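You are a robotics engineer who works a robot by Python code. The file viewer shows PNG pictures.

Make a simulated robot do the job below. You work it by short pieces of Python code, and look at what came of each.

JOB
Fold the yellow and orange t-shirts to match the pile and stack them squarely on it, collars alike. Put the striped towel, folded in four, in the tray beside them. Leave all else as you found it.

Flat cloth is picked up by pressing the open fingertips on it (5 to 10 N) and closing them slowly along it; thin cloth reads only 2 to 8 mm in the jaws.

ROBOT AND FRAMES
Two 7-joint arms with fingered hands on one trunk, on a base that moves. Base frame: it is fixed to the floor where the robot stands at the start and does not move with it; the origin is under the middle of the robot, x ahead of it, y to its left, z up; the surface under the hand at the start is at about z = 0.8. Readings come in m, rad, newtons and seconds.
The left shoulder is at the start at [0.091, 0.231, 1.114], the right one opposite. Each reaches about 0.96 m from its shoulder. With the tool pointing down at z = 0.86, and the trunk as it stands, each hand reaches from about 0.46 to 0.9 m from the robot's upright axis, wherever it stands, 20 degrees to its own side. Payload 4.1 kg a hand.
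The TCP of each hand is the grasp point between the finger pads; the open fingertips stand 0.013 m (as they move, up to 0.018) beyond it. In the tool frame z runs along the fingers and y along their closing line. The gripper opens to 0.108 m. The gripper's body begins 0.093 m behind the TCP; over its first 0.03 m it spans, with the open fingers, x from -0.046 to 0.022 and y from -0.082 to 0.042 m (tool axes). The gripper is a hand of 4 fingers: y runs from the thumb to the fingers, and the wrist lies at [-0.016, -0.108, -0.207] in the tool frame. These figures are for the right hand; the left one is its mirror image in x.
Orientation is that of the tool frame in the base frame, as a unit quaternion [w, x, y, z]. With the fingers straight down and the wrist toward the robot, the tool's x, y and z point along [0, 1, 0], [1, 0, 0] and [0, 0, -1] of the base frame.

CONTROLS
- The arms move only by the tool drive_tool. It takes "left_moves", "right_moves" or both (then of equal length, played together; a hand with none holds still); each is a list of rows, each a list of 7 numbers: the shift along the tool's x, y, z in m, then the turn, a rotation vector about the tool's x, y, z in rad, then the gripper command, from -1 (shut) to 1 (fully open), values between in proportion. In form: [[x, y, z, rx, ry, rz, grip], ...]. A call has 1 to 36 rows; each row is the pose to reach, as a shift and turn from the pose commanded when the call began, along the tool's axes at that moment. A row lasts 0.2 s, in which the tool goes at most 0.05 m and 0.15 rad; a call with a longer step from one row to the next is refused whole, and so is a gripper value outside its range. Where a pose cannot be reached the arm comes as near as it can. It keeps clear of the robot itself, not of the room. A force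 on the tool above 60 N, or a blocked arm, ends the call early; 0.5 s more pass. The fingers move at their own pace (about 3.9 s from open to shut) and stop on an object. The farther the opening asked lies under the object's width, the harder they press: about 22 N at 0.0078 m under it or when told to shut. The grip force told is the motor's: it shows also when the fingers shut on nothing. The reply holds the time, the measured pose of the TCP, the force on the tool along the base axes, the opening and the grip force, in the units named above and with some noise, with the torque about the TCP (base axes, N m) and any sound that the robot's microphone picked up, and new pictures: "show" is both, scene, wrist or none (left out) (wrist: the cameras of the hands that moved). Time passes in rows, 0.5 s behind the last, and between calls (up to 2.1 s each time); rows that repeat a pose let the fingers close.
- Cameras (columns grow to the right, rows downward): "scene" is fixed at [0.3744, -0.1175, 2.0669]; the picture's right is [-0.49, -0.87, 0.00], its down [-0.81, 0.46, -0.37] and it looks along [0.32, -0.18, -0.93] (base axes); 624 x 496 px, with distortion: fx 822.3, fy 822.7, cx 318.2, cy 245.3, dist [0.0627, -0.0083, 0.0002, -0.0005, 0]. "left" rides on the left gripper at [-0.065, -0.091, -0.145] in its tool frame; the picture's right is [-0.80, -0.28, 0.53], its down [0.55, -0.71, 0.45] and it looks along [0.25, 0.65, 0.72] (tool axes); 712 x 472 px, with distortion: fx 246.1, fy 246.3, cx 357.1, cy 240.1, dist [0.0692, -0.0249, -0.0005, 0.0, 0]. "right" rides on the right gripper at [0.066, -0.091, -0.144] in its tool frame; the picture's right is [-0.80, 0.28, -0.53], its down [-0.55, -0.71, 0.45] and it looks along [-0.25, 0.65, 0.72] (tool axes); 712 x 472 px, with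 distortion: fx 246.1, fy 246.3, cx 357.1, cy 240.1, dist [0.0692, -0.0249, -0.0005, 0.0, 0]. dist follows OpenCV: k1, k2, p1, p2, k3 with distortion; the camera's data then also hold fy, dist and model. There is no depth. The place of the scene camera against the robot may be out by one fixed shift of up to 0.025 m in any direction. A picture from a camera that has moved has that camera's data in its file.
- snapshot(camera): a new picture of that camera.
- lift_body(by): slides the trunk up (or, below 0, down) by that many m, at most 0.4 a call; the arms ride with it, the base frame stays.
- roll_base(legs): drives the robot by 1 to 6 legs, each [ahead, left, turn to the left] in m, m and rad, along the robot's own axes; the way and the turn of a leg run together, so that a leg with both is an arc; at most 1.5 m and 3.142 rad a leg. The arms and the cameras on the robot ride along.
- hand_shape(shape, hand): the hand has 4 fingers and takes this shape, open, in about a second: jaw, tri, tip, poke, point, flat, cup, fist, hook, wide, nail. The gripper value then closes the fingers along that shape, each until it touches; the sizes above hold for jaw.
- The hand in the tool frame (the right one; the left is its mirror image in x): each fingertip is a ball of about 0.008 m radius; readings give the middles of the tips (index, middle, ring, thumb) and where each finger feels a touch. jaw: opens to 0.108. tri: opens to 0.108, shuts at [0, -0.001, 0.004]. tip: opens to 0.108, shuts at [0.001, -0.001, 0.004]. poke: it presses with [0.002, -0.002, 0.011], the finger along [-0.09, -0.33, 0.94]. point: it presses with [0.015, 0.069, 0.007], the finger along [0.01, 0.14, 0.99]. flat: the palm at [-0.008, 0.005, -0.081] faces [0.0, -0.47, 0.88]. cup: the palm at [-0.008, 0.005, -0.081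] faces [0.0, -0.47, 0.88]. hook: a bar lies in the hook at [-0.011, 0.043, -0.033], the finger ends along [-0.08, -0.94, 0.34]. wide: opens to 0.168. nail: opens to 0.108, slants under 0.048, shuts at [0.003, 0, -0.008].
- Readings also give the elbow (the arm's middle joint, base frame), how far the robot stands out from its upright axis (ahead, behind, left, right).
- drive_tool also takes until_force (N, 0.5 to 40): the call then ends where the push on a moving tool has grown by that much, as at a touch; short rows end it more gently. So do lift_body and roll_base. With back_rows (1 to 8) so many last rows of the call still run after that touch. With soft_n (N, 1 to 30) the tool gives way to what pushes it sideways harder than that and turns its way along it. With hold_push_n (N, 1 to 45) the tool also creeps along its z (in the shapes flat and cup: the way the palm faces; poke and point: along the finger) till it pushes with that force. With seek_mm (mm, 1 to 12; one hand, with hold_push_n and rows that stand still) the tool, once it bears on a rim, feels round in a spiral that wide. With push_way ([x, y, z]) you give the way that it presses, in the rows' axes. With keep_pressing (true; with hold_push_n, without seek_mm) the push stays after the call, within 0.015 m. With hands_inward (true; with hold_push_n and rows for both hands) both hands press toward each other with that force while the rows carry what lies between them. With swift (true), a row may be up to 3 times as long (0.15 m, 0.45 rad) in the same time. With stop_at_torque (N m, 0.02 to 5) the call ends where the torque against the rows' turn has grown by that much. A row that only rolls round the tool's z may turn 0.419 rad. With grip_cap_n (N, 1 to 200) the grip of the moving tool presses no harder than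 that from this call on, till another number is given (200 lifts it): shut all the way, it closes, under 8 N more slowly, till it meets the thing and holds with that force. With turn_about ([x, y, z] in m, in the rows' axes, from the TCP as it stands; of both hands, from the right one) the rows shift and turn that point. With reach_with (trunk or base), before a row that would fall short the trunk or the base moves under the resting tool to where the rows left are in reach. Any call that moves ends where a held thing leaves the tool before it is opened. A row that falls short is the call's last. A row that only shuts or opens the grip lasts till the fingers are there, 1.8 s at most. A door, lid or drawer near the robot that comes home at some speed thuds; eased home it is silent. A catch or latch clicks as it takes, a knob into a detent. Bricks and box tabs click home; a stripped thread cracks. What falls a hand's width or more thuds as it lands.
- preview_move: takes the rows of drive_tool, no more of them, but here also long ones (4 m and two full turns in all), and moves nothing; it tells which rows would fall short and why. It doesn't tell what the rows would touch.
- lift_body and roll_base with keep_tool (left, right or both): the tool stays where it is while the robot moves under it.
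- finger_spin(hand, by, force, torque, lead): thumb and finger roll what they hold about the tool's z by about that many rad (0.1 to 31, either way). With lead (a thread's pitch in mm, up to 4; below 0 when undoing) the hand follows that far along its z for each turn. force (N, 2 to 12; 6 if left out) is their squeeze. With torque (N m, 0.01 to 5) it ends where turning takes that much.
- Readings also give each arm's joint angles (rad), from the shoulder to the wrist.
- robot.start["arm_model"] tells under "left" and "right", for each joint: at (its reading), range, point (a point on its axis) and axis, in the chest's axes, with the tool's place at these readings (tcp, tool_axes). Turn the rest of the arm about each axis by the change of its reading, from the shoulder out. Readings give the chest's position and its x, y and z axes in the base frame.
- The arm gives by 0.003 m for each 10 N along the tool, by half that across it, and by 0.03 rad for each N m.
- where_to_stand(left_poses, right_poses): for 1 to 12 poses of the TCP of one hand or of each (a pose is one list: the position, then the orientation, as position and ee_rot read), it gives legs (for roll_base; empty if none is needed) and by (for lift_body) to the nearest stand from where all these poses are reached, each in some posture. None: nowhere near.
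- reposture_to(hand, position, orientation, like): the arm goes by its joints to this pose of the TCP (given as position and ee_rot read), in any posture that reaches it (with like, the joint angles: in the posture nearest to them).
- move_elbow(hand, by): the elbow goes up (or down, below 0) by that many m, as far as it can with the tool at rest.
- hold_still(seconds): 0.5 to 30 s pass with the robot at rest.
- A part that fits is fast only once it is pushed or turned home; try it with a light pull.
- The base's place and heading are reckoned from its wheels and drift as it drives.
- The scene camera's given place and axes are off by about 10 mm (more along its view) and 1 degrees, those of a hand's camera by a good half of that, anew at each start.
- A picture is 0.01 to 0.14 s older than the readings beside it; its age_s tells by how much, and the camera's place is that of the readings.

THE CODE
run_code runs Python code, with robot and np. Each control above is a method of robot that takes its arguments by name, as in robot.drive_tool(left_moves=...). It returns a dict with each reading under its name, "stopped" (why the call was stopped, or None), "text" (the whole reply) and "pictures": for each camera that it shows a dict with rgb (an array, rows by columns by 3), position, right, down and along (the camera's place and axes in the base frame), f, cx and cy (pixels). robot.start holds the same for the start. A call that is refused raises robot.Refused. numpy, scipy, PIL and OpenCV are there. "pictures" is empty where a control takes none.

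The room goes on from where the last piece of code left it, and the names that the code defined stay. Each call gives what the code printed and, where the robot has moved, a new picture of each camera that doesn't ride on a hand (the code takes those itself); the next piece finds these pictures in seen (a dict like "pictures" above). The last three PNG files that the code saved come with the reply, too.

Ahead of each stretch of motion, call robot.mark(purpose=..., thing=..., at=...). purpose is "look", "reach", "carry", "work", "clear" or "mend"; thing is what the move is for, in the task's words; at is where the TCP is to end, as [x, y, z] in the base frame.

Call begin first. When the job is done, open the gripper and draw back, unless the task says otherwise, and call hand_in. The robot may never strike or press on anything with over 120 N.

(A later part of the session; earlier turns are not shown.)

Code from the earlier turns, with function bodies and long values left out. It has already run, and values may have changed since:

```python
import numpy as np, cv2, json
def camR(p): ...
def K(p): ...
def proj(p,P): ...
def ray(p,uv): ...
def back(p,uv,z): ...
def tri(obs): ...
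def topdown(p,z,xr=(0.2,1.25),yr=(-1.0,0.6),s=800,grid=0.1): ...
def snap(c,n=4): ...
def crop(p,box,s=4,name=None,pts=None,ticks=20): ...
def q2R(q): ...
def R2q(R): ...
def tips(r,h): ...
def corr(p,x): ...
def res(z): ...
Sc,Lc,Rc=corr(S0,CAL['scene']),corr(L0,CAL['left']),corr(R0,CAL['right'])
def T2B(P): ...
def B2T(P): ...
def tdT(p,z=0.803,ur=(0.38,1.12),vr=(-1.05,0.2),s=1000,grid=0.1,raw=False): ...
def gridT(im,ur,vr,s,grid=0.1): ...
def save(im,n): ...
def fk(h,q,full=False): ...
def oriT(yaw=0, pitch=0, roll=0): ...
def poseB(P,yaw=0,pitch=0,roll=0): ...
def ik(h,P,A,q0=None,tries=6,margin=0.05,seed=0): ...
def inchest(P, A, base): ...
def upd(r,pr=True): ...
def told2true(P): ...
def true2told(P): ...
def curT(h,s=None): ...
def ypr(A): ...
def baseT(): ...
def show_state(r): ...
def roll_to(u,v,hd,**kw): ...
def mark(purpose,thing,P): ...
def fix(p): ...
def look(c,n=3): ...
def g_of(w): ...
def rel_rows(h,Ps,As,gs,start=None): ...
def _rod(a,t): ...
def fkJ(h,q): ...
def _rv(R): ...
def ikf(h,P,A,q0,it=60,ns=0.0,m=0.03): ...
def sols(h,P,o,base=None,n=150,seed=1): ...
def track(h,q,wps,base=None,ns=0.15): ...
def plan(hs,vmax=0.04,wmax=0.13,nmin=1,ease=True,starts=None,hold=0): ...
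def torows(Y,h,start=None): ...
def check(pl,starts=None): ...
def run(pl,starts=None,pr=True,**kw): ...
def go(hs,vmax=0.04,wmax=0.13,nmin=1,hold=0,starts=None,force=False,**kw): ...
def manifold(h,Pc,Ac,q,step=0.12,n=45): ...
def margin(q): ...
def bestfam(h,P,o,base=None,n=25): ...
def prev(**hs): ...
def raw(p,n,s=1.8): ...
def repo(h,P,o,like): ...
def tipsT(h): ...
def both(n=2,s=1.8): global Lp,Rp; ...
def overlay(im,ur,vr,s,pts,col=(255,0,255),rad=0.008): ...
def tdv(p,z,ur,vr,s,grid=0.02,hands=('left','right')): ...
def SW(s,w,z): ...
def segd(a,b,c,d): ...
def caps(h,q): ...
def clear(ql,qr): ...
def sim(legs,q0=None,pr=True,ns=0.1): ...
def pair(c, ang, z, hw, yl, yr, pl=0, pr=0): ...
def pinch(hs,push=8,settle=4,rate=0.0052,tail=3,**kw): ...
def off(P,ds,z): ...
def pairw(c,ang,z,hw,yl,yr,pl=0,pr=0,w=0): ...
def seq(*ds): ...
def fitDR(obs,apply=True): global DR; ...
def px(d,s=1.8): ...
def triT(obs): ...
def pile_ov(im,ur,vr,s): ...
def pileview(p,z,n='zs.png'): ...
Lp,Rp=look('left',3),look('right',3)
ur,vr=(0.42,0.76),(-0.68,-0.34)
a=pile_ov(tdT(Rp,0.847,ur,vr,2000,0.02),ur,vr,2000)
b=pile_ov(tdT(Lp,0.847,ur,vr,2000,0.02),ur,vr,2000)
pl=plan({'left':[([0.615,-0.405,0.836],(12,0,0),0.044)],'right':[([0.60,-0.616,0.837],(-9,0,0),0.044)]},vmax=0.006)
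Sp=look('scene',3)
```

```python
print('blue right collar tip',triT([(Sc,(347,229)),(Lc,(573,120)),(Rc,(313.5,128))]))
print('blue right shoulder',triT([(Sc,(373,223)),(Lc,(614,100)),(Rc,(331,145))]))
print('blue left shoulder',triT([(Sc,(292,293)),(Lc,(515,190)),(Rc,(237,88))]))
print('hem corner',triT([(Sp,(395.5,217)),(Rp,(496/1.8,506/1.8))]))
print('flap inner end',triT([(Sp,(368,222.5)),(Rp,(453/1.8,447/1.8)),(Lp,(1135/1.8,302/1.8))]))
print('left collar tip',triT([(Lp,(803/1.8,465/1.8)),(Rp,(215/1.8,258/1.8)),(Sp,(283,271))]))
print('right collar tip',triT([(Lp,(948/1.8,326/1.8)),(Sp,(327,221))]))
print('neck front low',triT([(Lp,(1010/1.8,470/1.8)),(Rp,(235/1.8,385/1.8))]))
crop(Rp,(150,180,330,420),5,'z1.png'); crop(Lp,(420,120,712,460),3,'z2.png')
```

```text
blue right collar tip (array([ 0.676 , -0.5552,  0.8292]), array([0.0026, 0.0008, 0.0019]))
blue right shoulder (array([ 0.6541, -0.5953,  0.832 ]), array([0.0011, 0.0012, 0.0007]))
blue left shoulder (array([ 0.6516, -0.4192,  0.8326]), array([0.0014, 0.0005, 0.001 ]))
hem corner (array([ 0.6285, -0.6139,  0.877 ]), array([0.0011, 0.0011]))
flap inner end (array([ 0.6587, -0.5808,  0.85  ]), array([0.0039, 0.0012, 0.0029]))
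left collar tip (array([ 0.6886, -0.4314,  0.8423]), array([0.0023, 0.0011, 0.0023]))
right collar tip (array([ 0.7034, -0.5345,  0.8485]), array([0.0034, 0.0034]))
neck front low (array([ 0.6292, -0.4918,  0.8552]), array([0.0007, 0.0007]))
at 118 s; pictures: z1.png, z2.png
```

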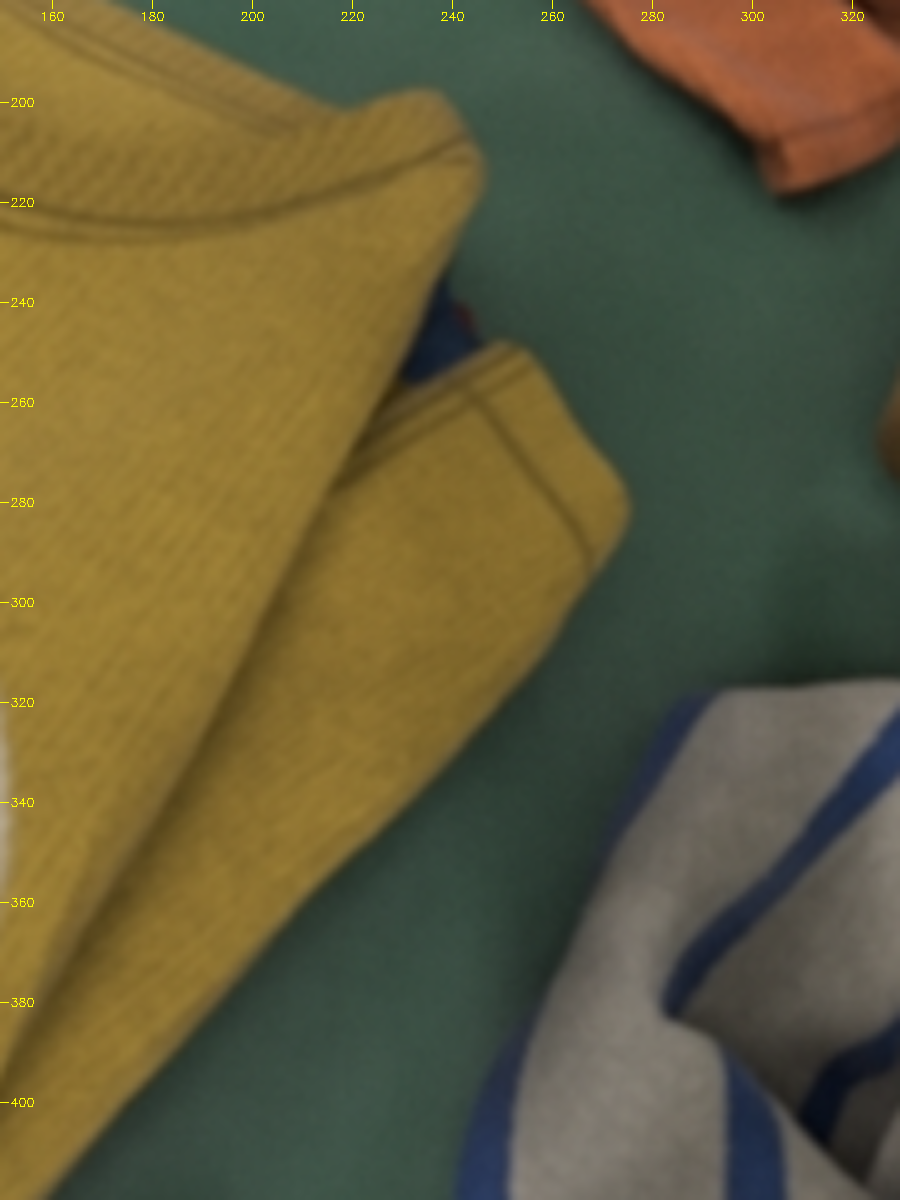

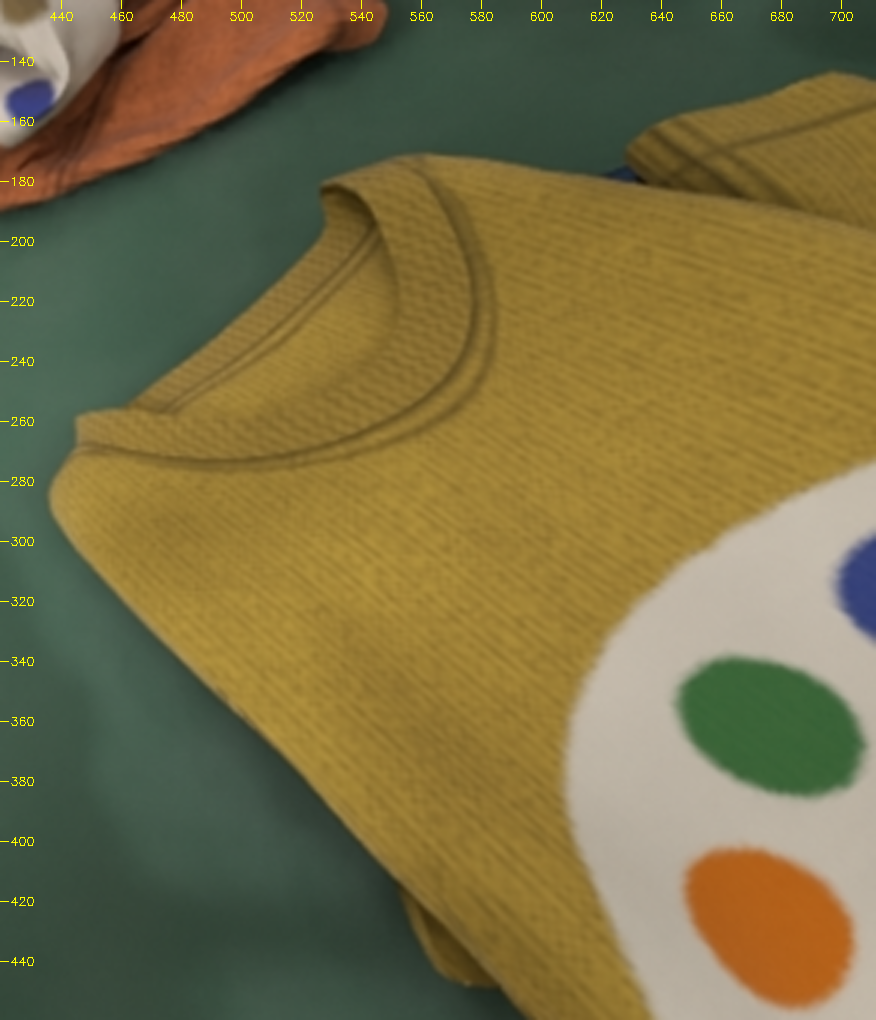

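```python
Lp,Rp,Sp=look('left',8),look('right',8),look('scene',10)
def enh(im):
    lab=cv2.cvtColor(im,cv2.COLOR_RGB2LAB); lab[...,0]=cv2.createCLAHE(3.0,(4,4)).apply(lab[...,0]); im=cv2.cvtColor(lab,cv2.COLOR_LAB2RGB)
    return cv2.addWeighted(im,1.7,cv2.GaussianBlur(im,(0,0),5),-0.7,0)
save(enh(crop(Sp,(180,100,345,220),7)),'z1.png')
save(enh(crop(Lp,(355,65,560,200),6)),'z2.png')
save(enh(crop(Rp,(220,50,360,230),6)),'z3.png')
```

```text
at 118 s; pictures: z1.png, z2.png, z3.png
```

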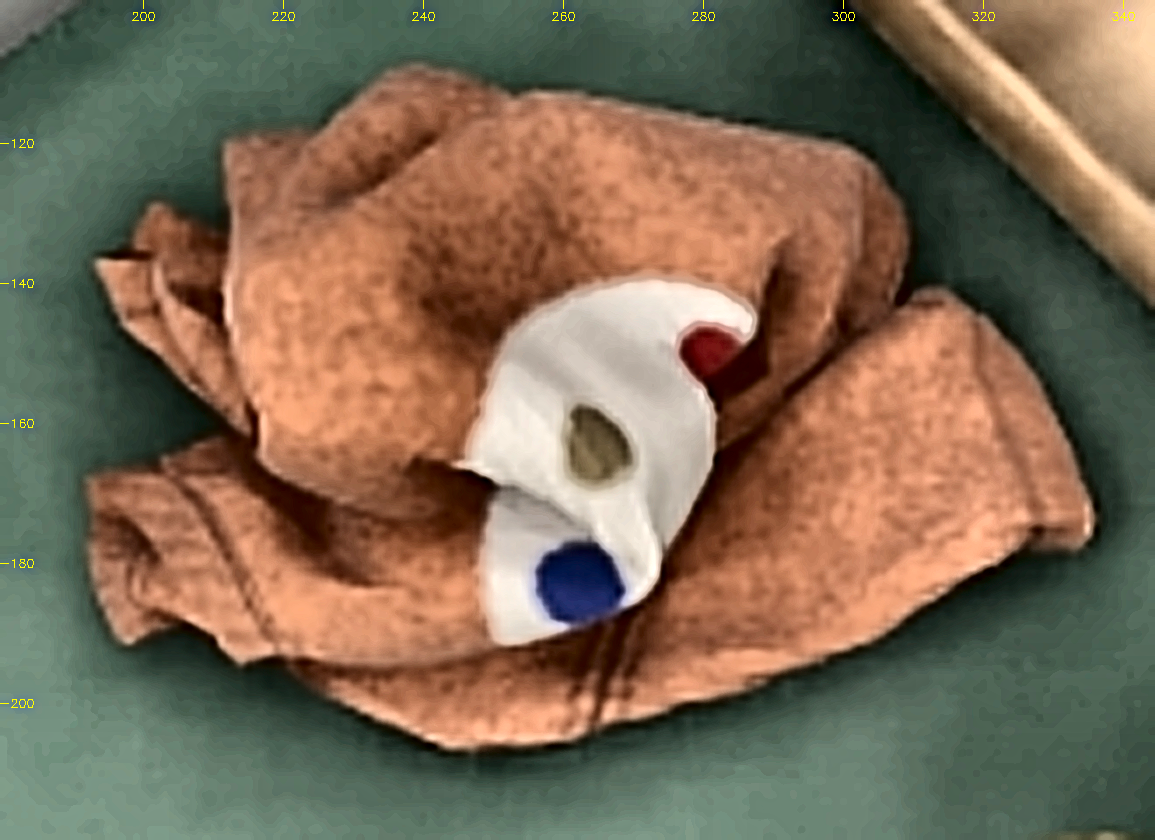

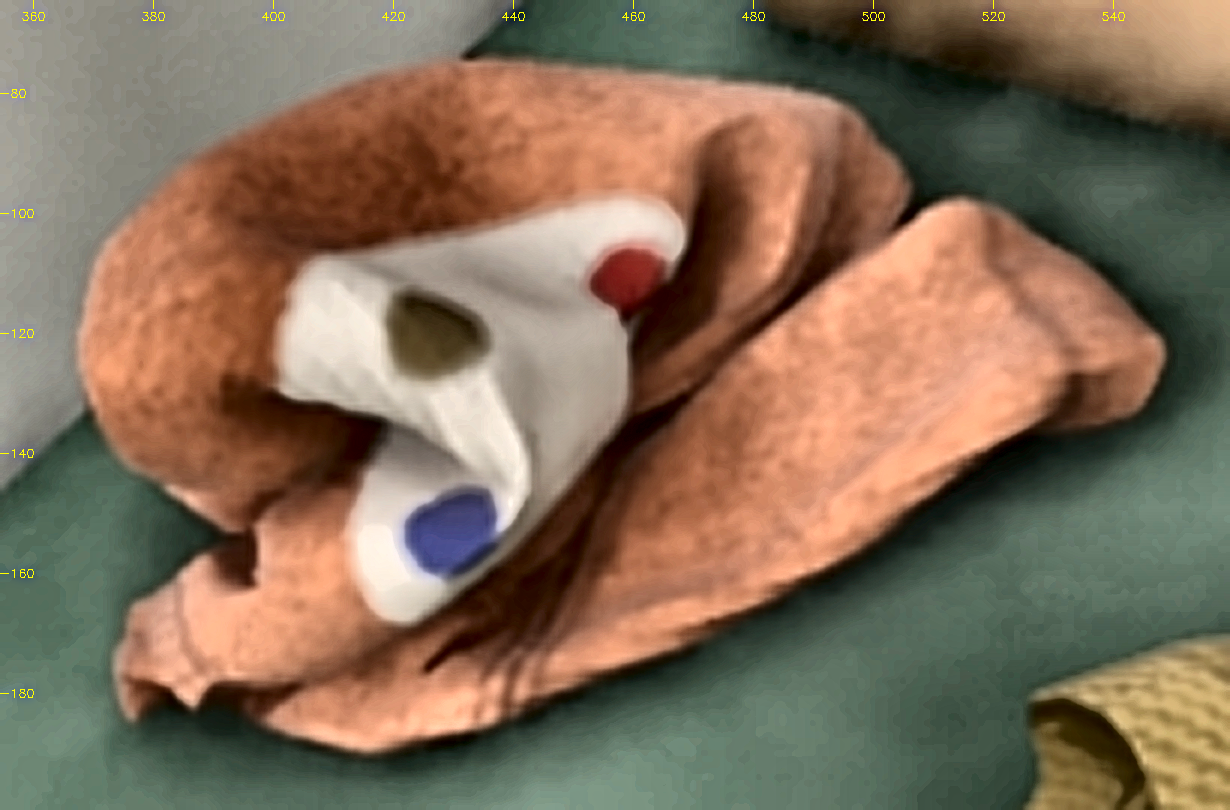

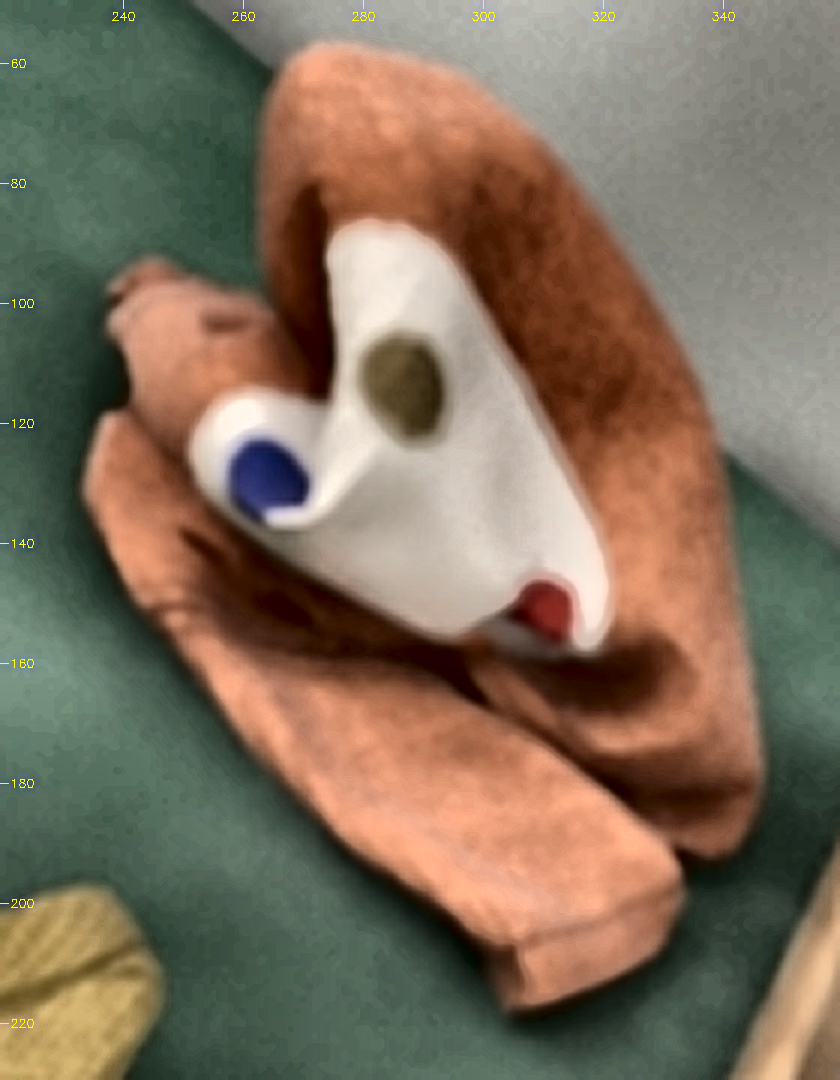

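```python
for b in [(0.13,-0.33,-20,1.2),(0.14,-0.33,-10,1.2),(0.15,-0.30,-15,1.2)]:
    print(b)
    sim([(b,{'left':([0.815,-0.50,0.815],(-15,0,0)),'right':([0.96,-0.50,0.83],(90,0,0))})])
    sim([(b,{'right':([0.815,-0.50,0.815],(20,0,0)),'left':([0.96,-0.49,0.83],(-60,0,0))})])
mark('reach','orange t-shirt',[0.81,-0.50,0.82])
r=roll_to(0.14,-0.32,-15)
r=go({'left':[([0.84,-0.365,0.905],(-45,0,0),0.036)]})
Lp=look('left',6); raw(Lp,'zl.png'); Rp=look('right',4); raw(Rp,'zr.png')
```

```text
(0.13, -0.33, -20, 1.2)
 l err 0.000 m 0.67 [ 0.9  0.5 -1.2  1.6  0.4 -1.3  1.4] ez 1.03 | r err 0.133 m 0.10 [ 1.4 -0.1 -0.8  0.1  1.6 -1.3 -1.6] ez 1.14 | clr -0.051
 l err 0.000 m 0.90 [ 1.2  0.5 -1.1  0.9  1.4 -0.8 -0.1] ez 1.10 | r err 0.000 m 0.76 [ 1.   0.4 -1.2  1.4  0.7 -0.9  0.6] ez 1.04 | clr 0.047
(0.14, -0.33, -10, 1.2)
 l err 0.000 m 0.73 [ 1.1  0.3 -1.3  1.5  0.5 -1.3  1.4] ez 1.03 | r err 0.083 m 0.48 [ 1.3  0.2 -0.8  0.5  1.6 -1.4 -1.4] ez 1.11 | clr -0.011
 l err 0.002 m 0.33 [ 1.4  0.1 -1.1  0.4  1.6 -0.8 -0.5] ez 1.12 | r err 0.000 m 0.88 [ 0.9  0.6 -1.1  1.6  0.7 -1.   0.7] ez 1.03 | clr 0.047
(0.15, -0.3, -15, 1.2)
 l err 0.000 m 0.68 [ 1.   0.4 -1.3  1.5  0.5 -1.3  1.4] ez 1.03 | r err 0.094 m 0.09 [ 1.4  0.  -0.8  0.1  1.6 -1.4 -1.6] ez 1.15 | clr -0.021
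 l err 0.000 m 0.71 [ 1.2  0.3 -1.2  0.8  1.4 -0.8 -0.1] ez 1.10 | r err 0.000 m 0.92 [ 0.9  0.6 -1.1  1.6  0.7 -1.   0.7] ez 1.03 | clr 0.047
t 120.2 stopped: None | base [  0.141  -0.32  -15.028   1.199]
 left  P [ 0.7843 -0.3031  0.9303] ypr [5.2 0.  0.2] F [-0.1  1.9  0.2] w 0.0436 gf 0.1 q [ 0.83  0.79 -0.92  2.15  0.51 -1.83  1.54] elb [0.6  0.02 1.04]
 right P [ 0.8071 -0.5988  0.9509] ypr [ 9.8  0.3 -0.4] F [ 0.2 -1.5  0.2] w 0.0442 gf 0.0 q [ 1.05  0.75 -0.99  1.81  0.84 -1.23  0.78] elb [ 0.42 -0.83  1.1 ]
preview 8 rows: ['every row is in reach']
t 122.1 stopped: None | base [  0.141  -0.32  -15.028   1.199]
 left  P [ 0.8407 -0.3652  0.9047] ypr [-45.   -0.2  -0. ] F [-1.2 -0.1  0.3] w 0.0366 gf 0.0 q [ 0.92  0.84 -0.98  1.88  0.84 -1.12  0.67] elb [0.61 0.03 1.08]
 right P [ 0.8077 -0.599   0.9502] ypr [ 9.8  0.3 -0.4] F [-1.6 -0.1  0.4] w 0.0442 gf 0.0 q [ 1.05  0.75 -0.99  1.81  0.84 -1.22  0.79] elb [ 0.42 -0.83  1.1 ]
  > left joints allow a turn about the tool's z of: [3.316, -2.443]
at 122 s; pictures: scene, zl.png, zr.png
```

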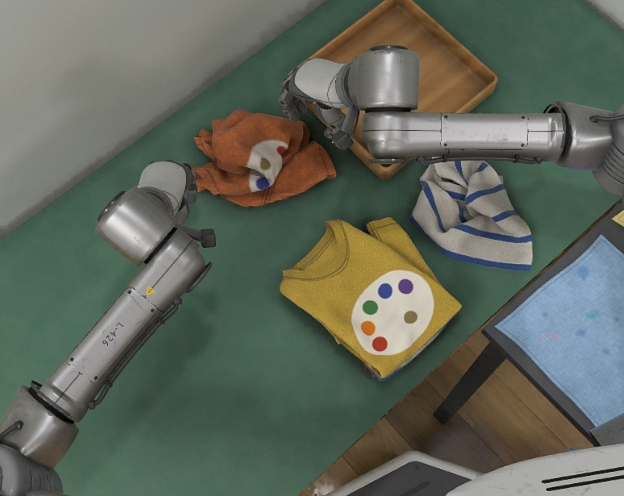

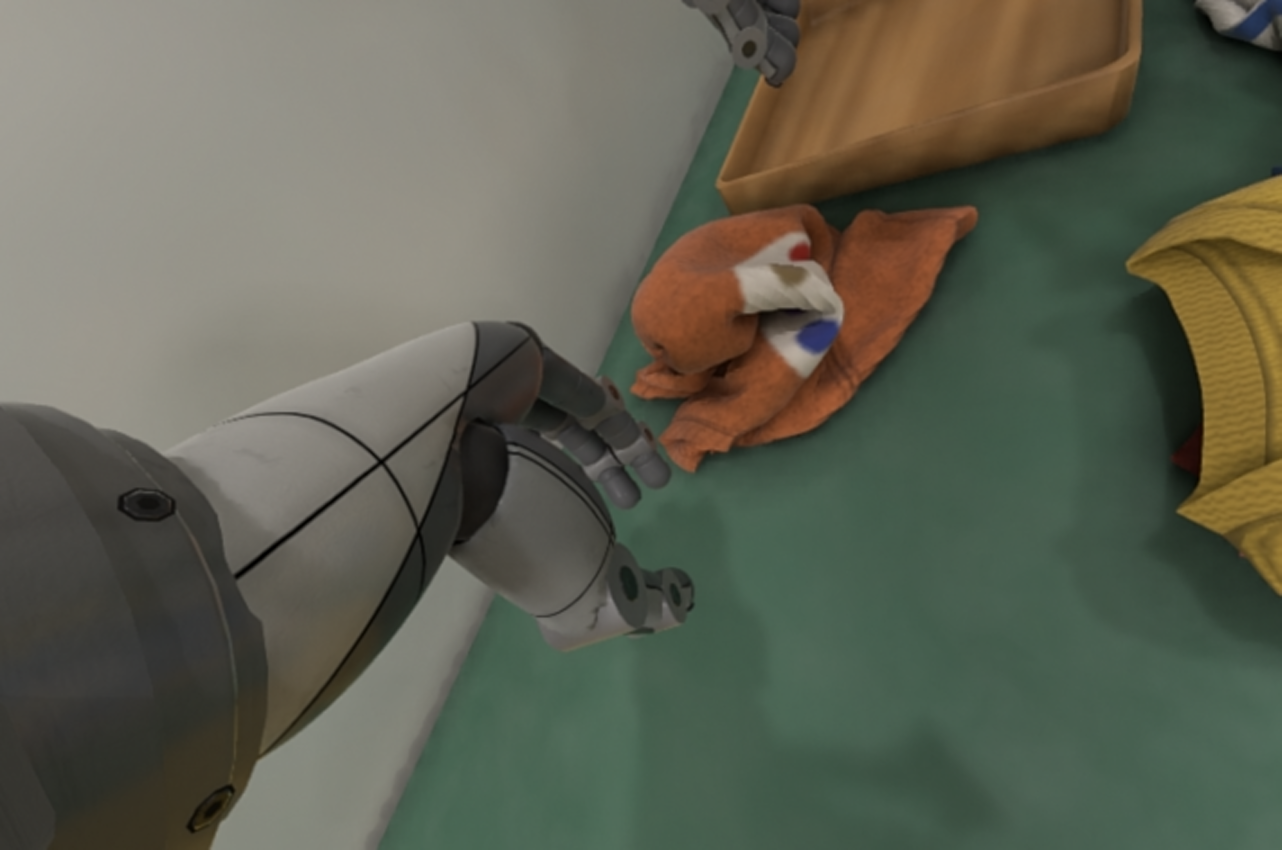

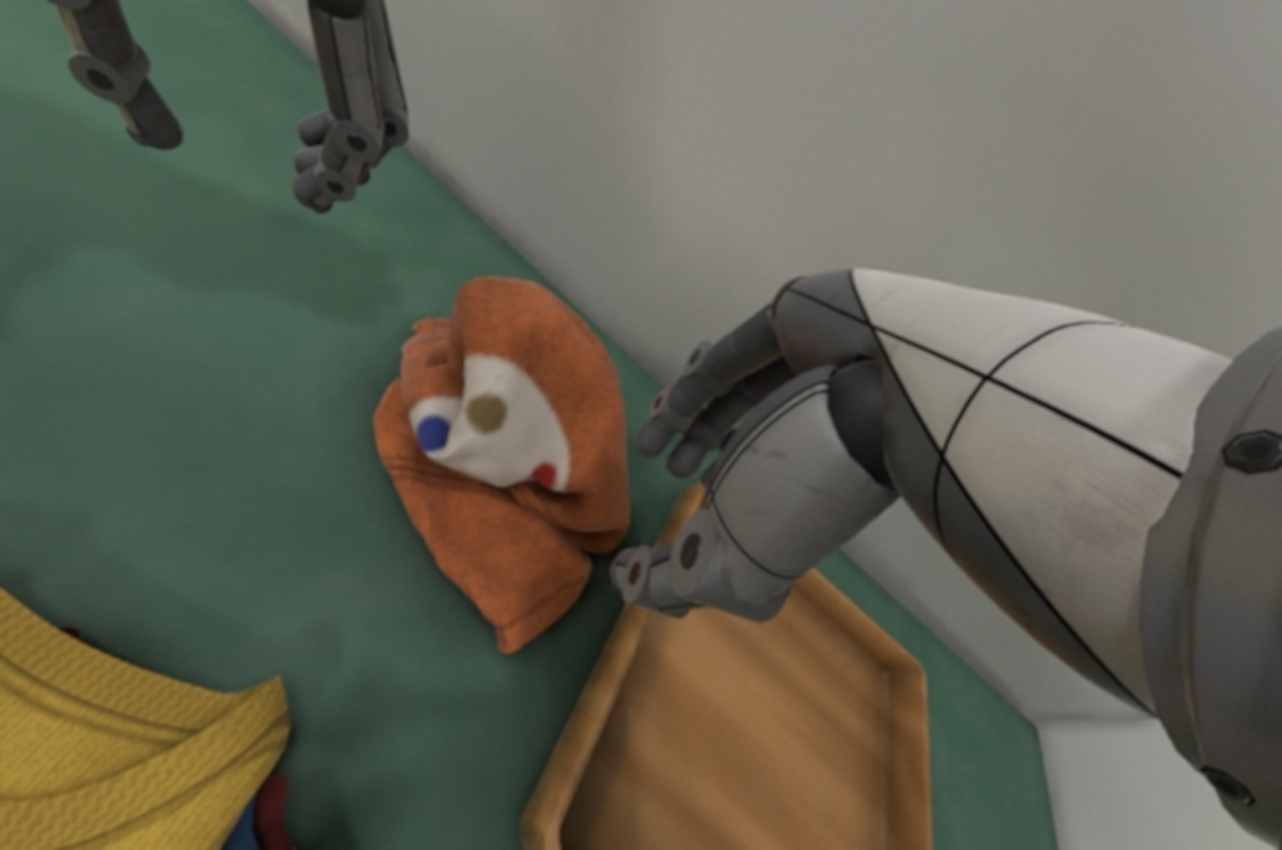

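```python
fitDR([(Lp,px(dict(ob=(817,336),oo=(789,274),orr=(799,252)))),(Rp,px(dict(ob=(433,432),oo=(486,413),orr=(544,475))))])
Lp,Rp=look('left',10),look('right',8); Sp=look('scene',6)
save(enh(crop(Lp,(340,105,550,275),6)),'z1.png')
save(enh(crop(Rp,(195,145,360,375),5)),'z2.png')
pileview(Sp,0.85)
```

```text
drift change [-0.0016 -0.002  -0.002 ] res px [-0.1  1.8 -0.1  0.7  1.2  3.2  0.6  1.2  0.1  0.1  1.6  0.2]
at 122 s; pictures: z1.png, z2.png, zs.png
```

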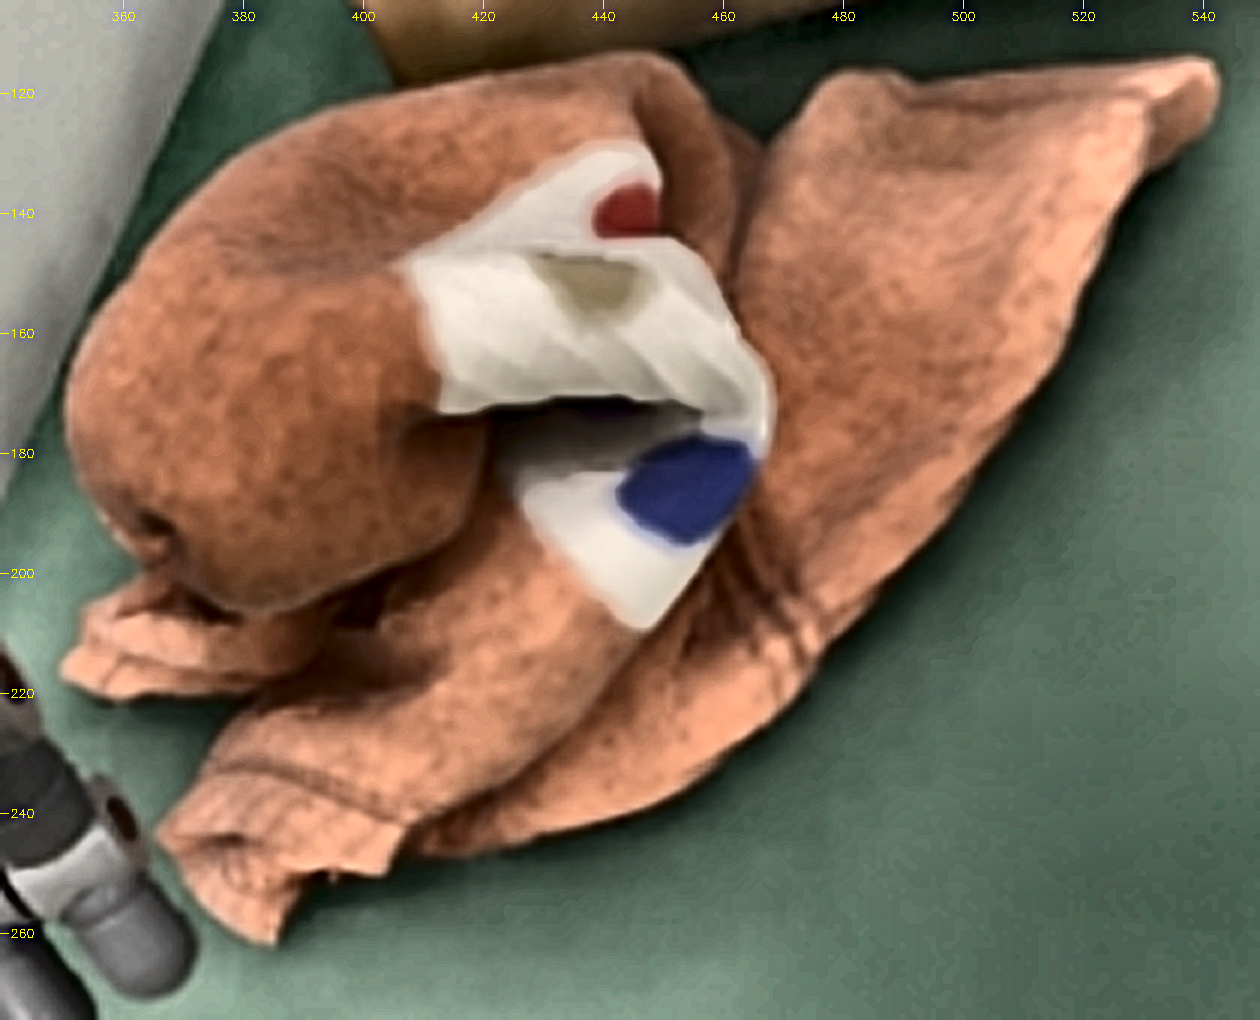

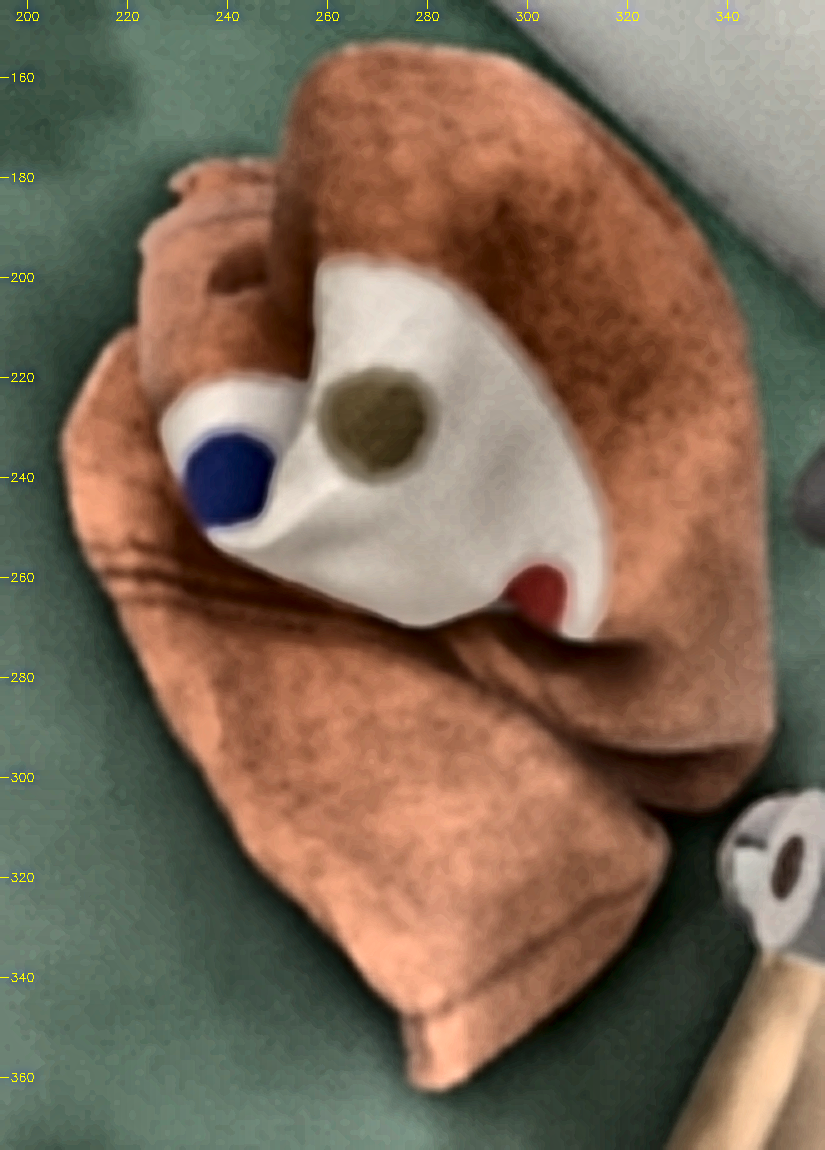

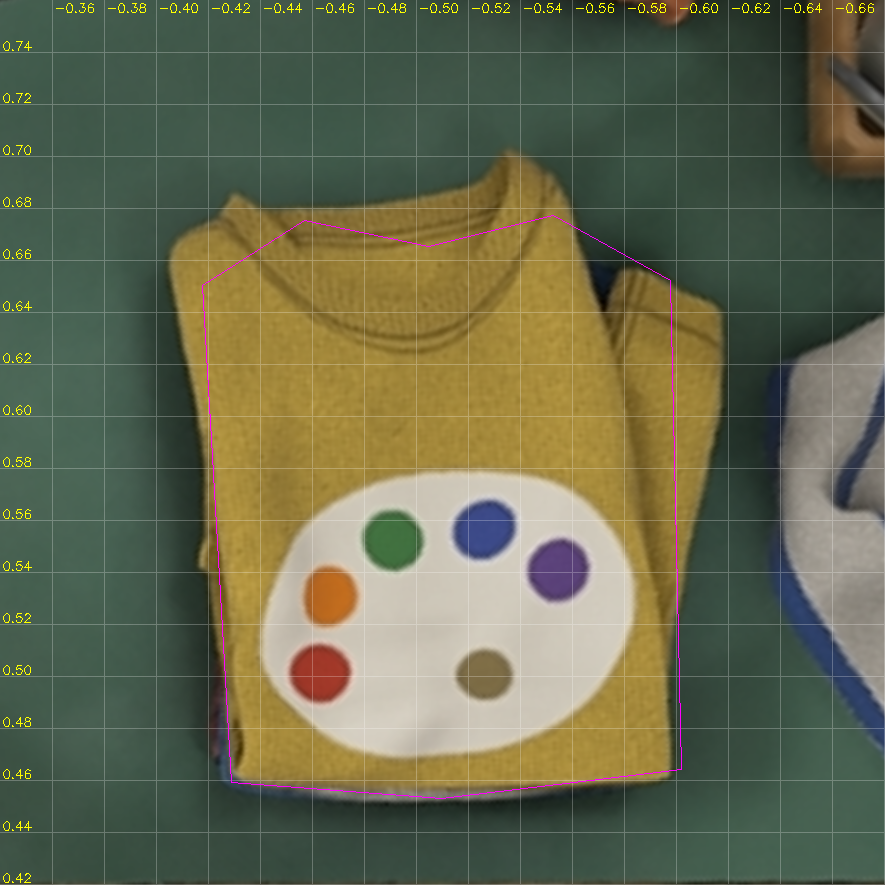

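```python
ur,vr=(0.74,1.0),(-0.66,-0.40)
a=tdT(Rp,0.808,ur,vr,2400,0.02); b=tdT(Lp,0.808,ur,vr,2400,0.02); c=tdT(Sp,0.808,ur,vr,2400,0.02)
save(np.hstack([a,b]),'z1.png'); save(c,'z2.png')
print('seam end',triT([(Lp,(475.5,211)),(Rp,(215,258)),(Sp,(264,202))]))
print('cuff tip',triT([(Lp,(542,117)),(Rp,(283,362)),(Sp,(335,176))]))
print('white tip of ridge',triT([(Lp,(446,209)),(Sp,(251,191.5)),(Rp,(227,229))]))
```

```text
seam end (array([ 0.8051, -0.494 ,  0.816 ]), array([0.0012, 0.001 , 0.002 ]))
cuff tip (array([ 0.7664, -0.6152,  0.8114]), array([0.0011, 0.0016, 0.0024]))
white tip of ridge (array([ 0.8266, -0.4839,  0.8369]), array([0.0004, 0.0009, 0.0005]))
at 122 s; pictures: z1.png, z2.png
```

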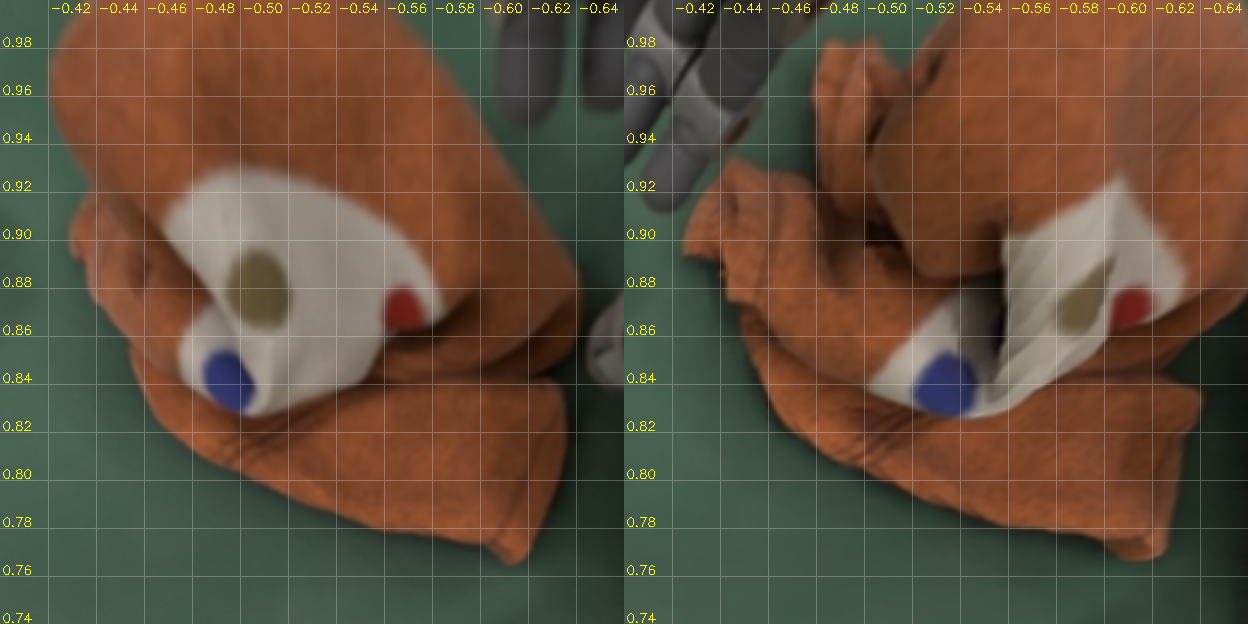

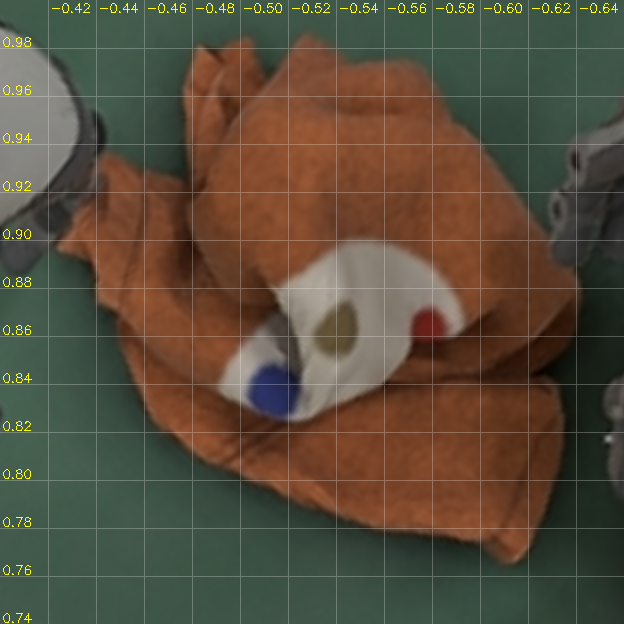

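```python
mark('reach','orange t-shirt',[0.804,-0.535,0.815])
pl=plan({'left':[([0.785,-0.47,0.905],(-28,0,0),0.026),([0.784,-0.526,0.865],(-20,3,0),0.022),([0.789,-0.53,0.833],(-20,3,0),0.022),([0.804,-0.535,0.829],(-20,3,0),0.022)],
         'right':[([0.76,-0.72,1.0],(25,0,0),0.036),([0.72,-0.77,1.04],(40,5,0),0.03),([0.71,-0.78,1.05],(45,10,0),0.03),([0.71,-0.78,1.05],(45,10,0),0.03)]},vmax=0.035)
assert check(pl); r=run(pl)
Lp,Rp=look('left',3),look('right',3); raw(Lp,'zl.png'); raw(Rp,'zr.png')
save(tdv(Lp,0.808,(0.74,0.90),(-0.63,-0.45),4000,hands=('left',)),'z1.png')
```

```text
preview 9 rows: ['every row is in reach']
t 125.1 stopped: None | base [  0.139  -0.321 -15.145   1.198]
 left  P [ 0.8038 -0.5358  0.8293] ypr [-19.9   3.1   0. ] F [-1.  -0.2 -0.5] w 0.0238 gf 0.0 q [ 0.96  0.36 -1.17  1.57  0.35 -1.35  1.29] elb [ 0.61 -0.15  1.01]
 right P [ 0.7099 -0.7806  1.0503] ypr [44.8 10.1 -0.1] F [-0.2 -1.8  1.8] w 0.029 gf 0.1 q [ 0.91  1.23 -0.61  1.79  1.8  -1.07 -0.4 ] elb [ 0.28 -0.94  1.17]
  > left joints allow a turn about the tool's z of: [2.269, -1.745]
  > right joints allow a turn about the tool's z of: [3.142, -2.618]
at 125 s; pictures: scene, zl.png, zr.png, z1.png
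```

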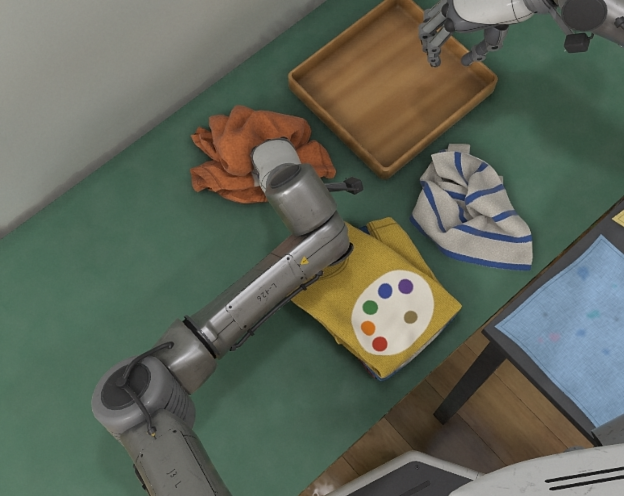

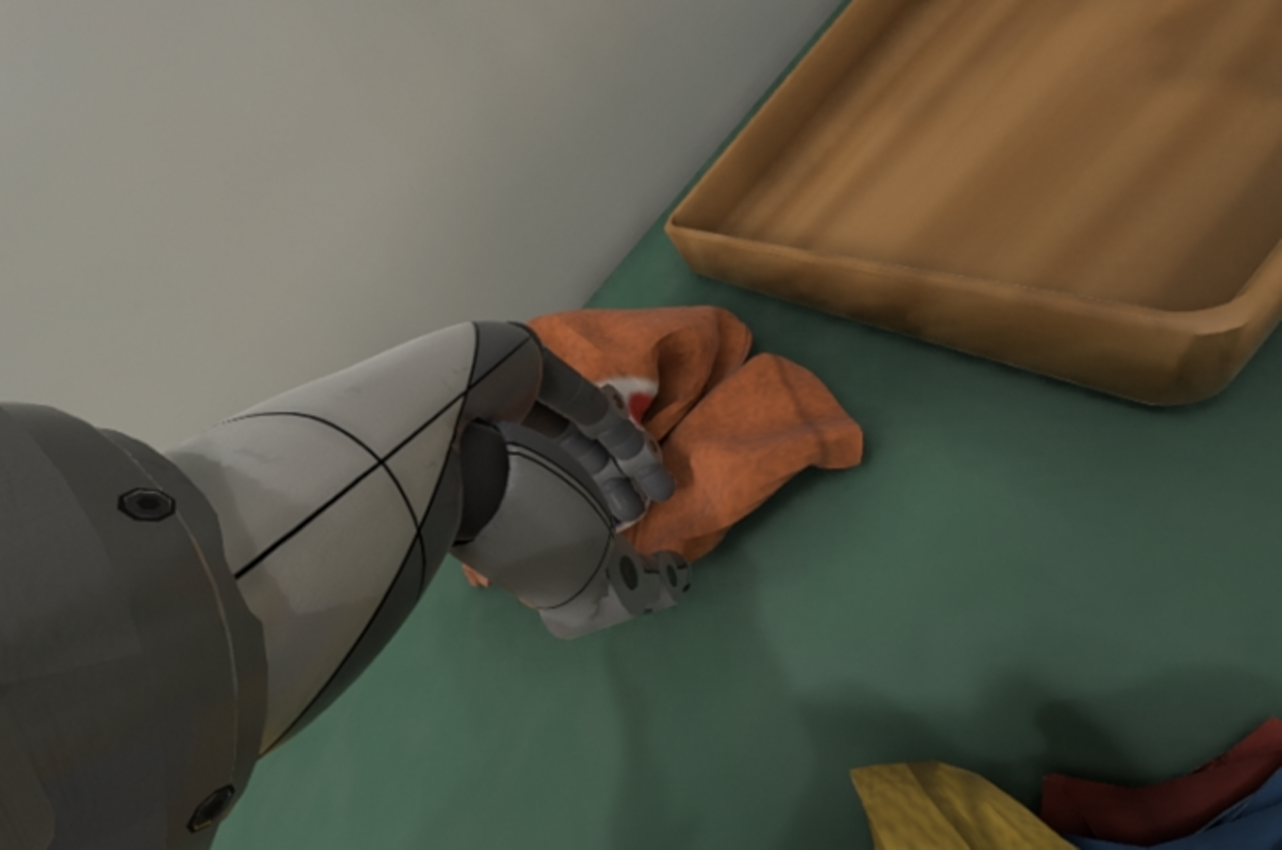

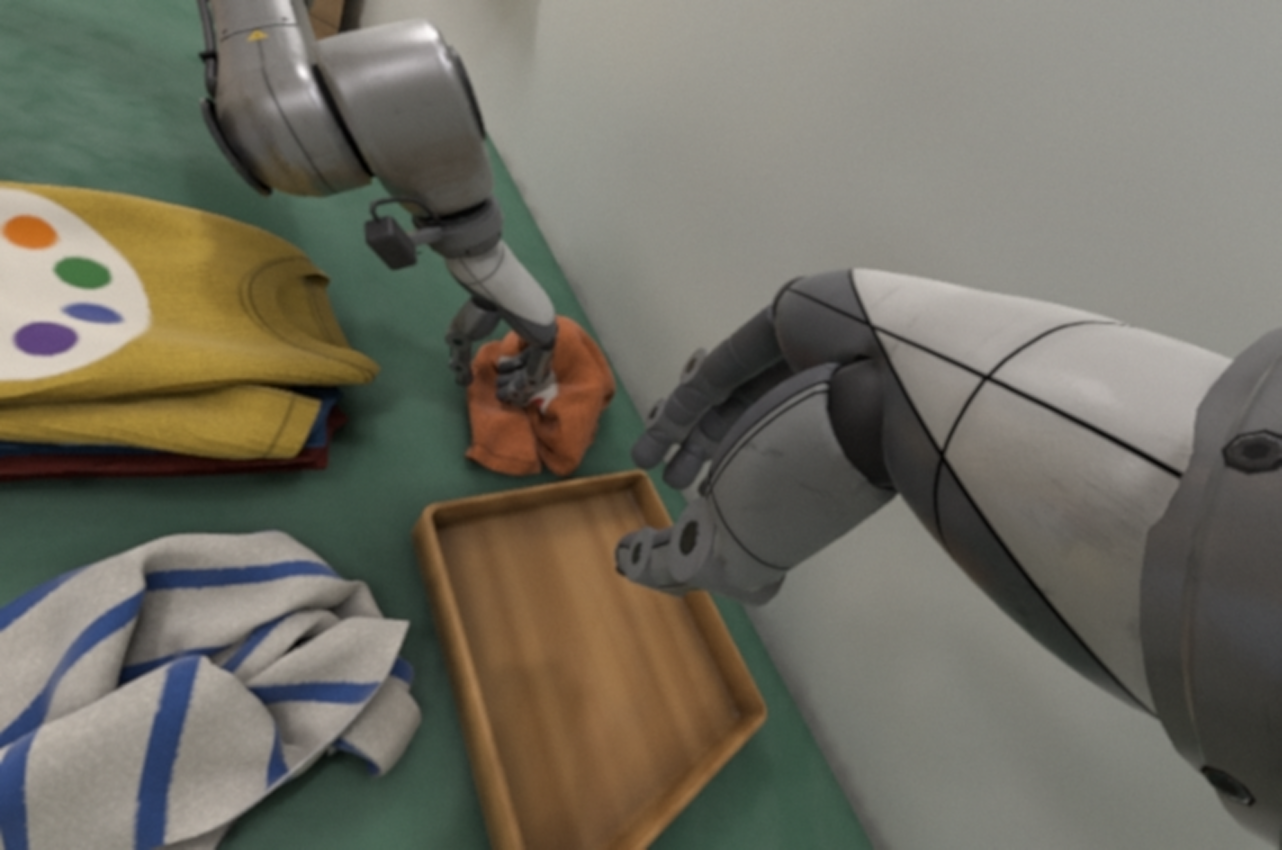

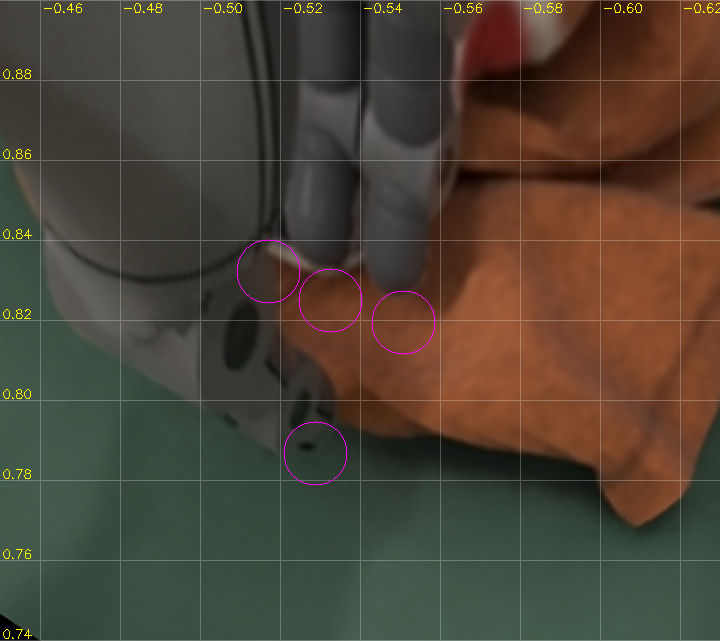

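```python
mark('carry','orange t-shirt',[0.75,-0.2,1.3])
r=pinch({'left':((0,-0.003,-0.012),0.5)},settle=4)
r=go({'left':[([0.81,-0.535,0.86],(-22,0,0),0),([0.82,-0.52,0.95],(-30,0,0),0)]},vmax=0.03)
both(2)
```

```text
t 128.4 stopped: None | base [  0.139  -0.321 -15.145   1.198]
 left  P [ 0.8092 -0.5417  0.8133] ypr [-20.    3.6  -0.1] F [0.1 2.4 9.4] w 0.004 gf 22.0 q [ 0.96  0.33 -1.18  1.51  0.32 -1.3   1.29] elb [ 0.61 -0.15  1.  ]
 right P [ 0.7098 -0.7795  1.0508] ypr [44.9 10.1 -0.2] F [-1.4 -2.   2.3] w 0.029 gf 0.0 q [ 0.91  1.23 -0.61  1.78  1.8  -1.07 -0.4 ] elb [ 0.28 -0.94  1.17]
  > left_mean force: [-0.14, 2.19, 8.82]
  > right_mean force: [-1.43, -1.89, 2.26]
  > left joints allow a turn about the tool's z of: [2.094, -1.571]
preview 6 rows: ['every row is in reach']
t 130.8 stopped: None | base [  0.139  -0.321 -15.145   1.199]
 left  P [ 0.8205 -0.5185  0.945 ] ypr [-29.9  -0.5  -0.2] F [0.5 0.7 0.7] w 0.0 gf 22.2 q [ 1.11  0.48 -1.02  1.7   0.66 -1.42  1.04] elb [ 0.64 -0.12  1.07]
 right P [ 0.7103 -0.78    1.0504] ypr [44.8 10.1 -0.1] F [ 0.3 -0.6  1.2] w 0.029 gf 0.1 q [ 0.91  1.23 -0.61  1.79  1.8  -1.06 -0.39] elb [ 0.28 -0.94  1.17]
  > left joints allow a turn about the tool's z of: [2.094, -2.094]
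at 131 s; pictures: scene, zl.png, zr.png
```

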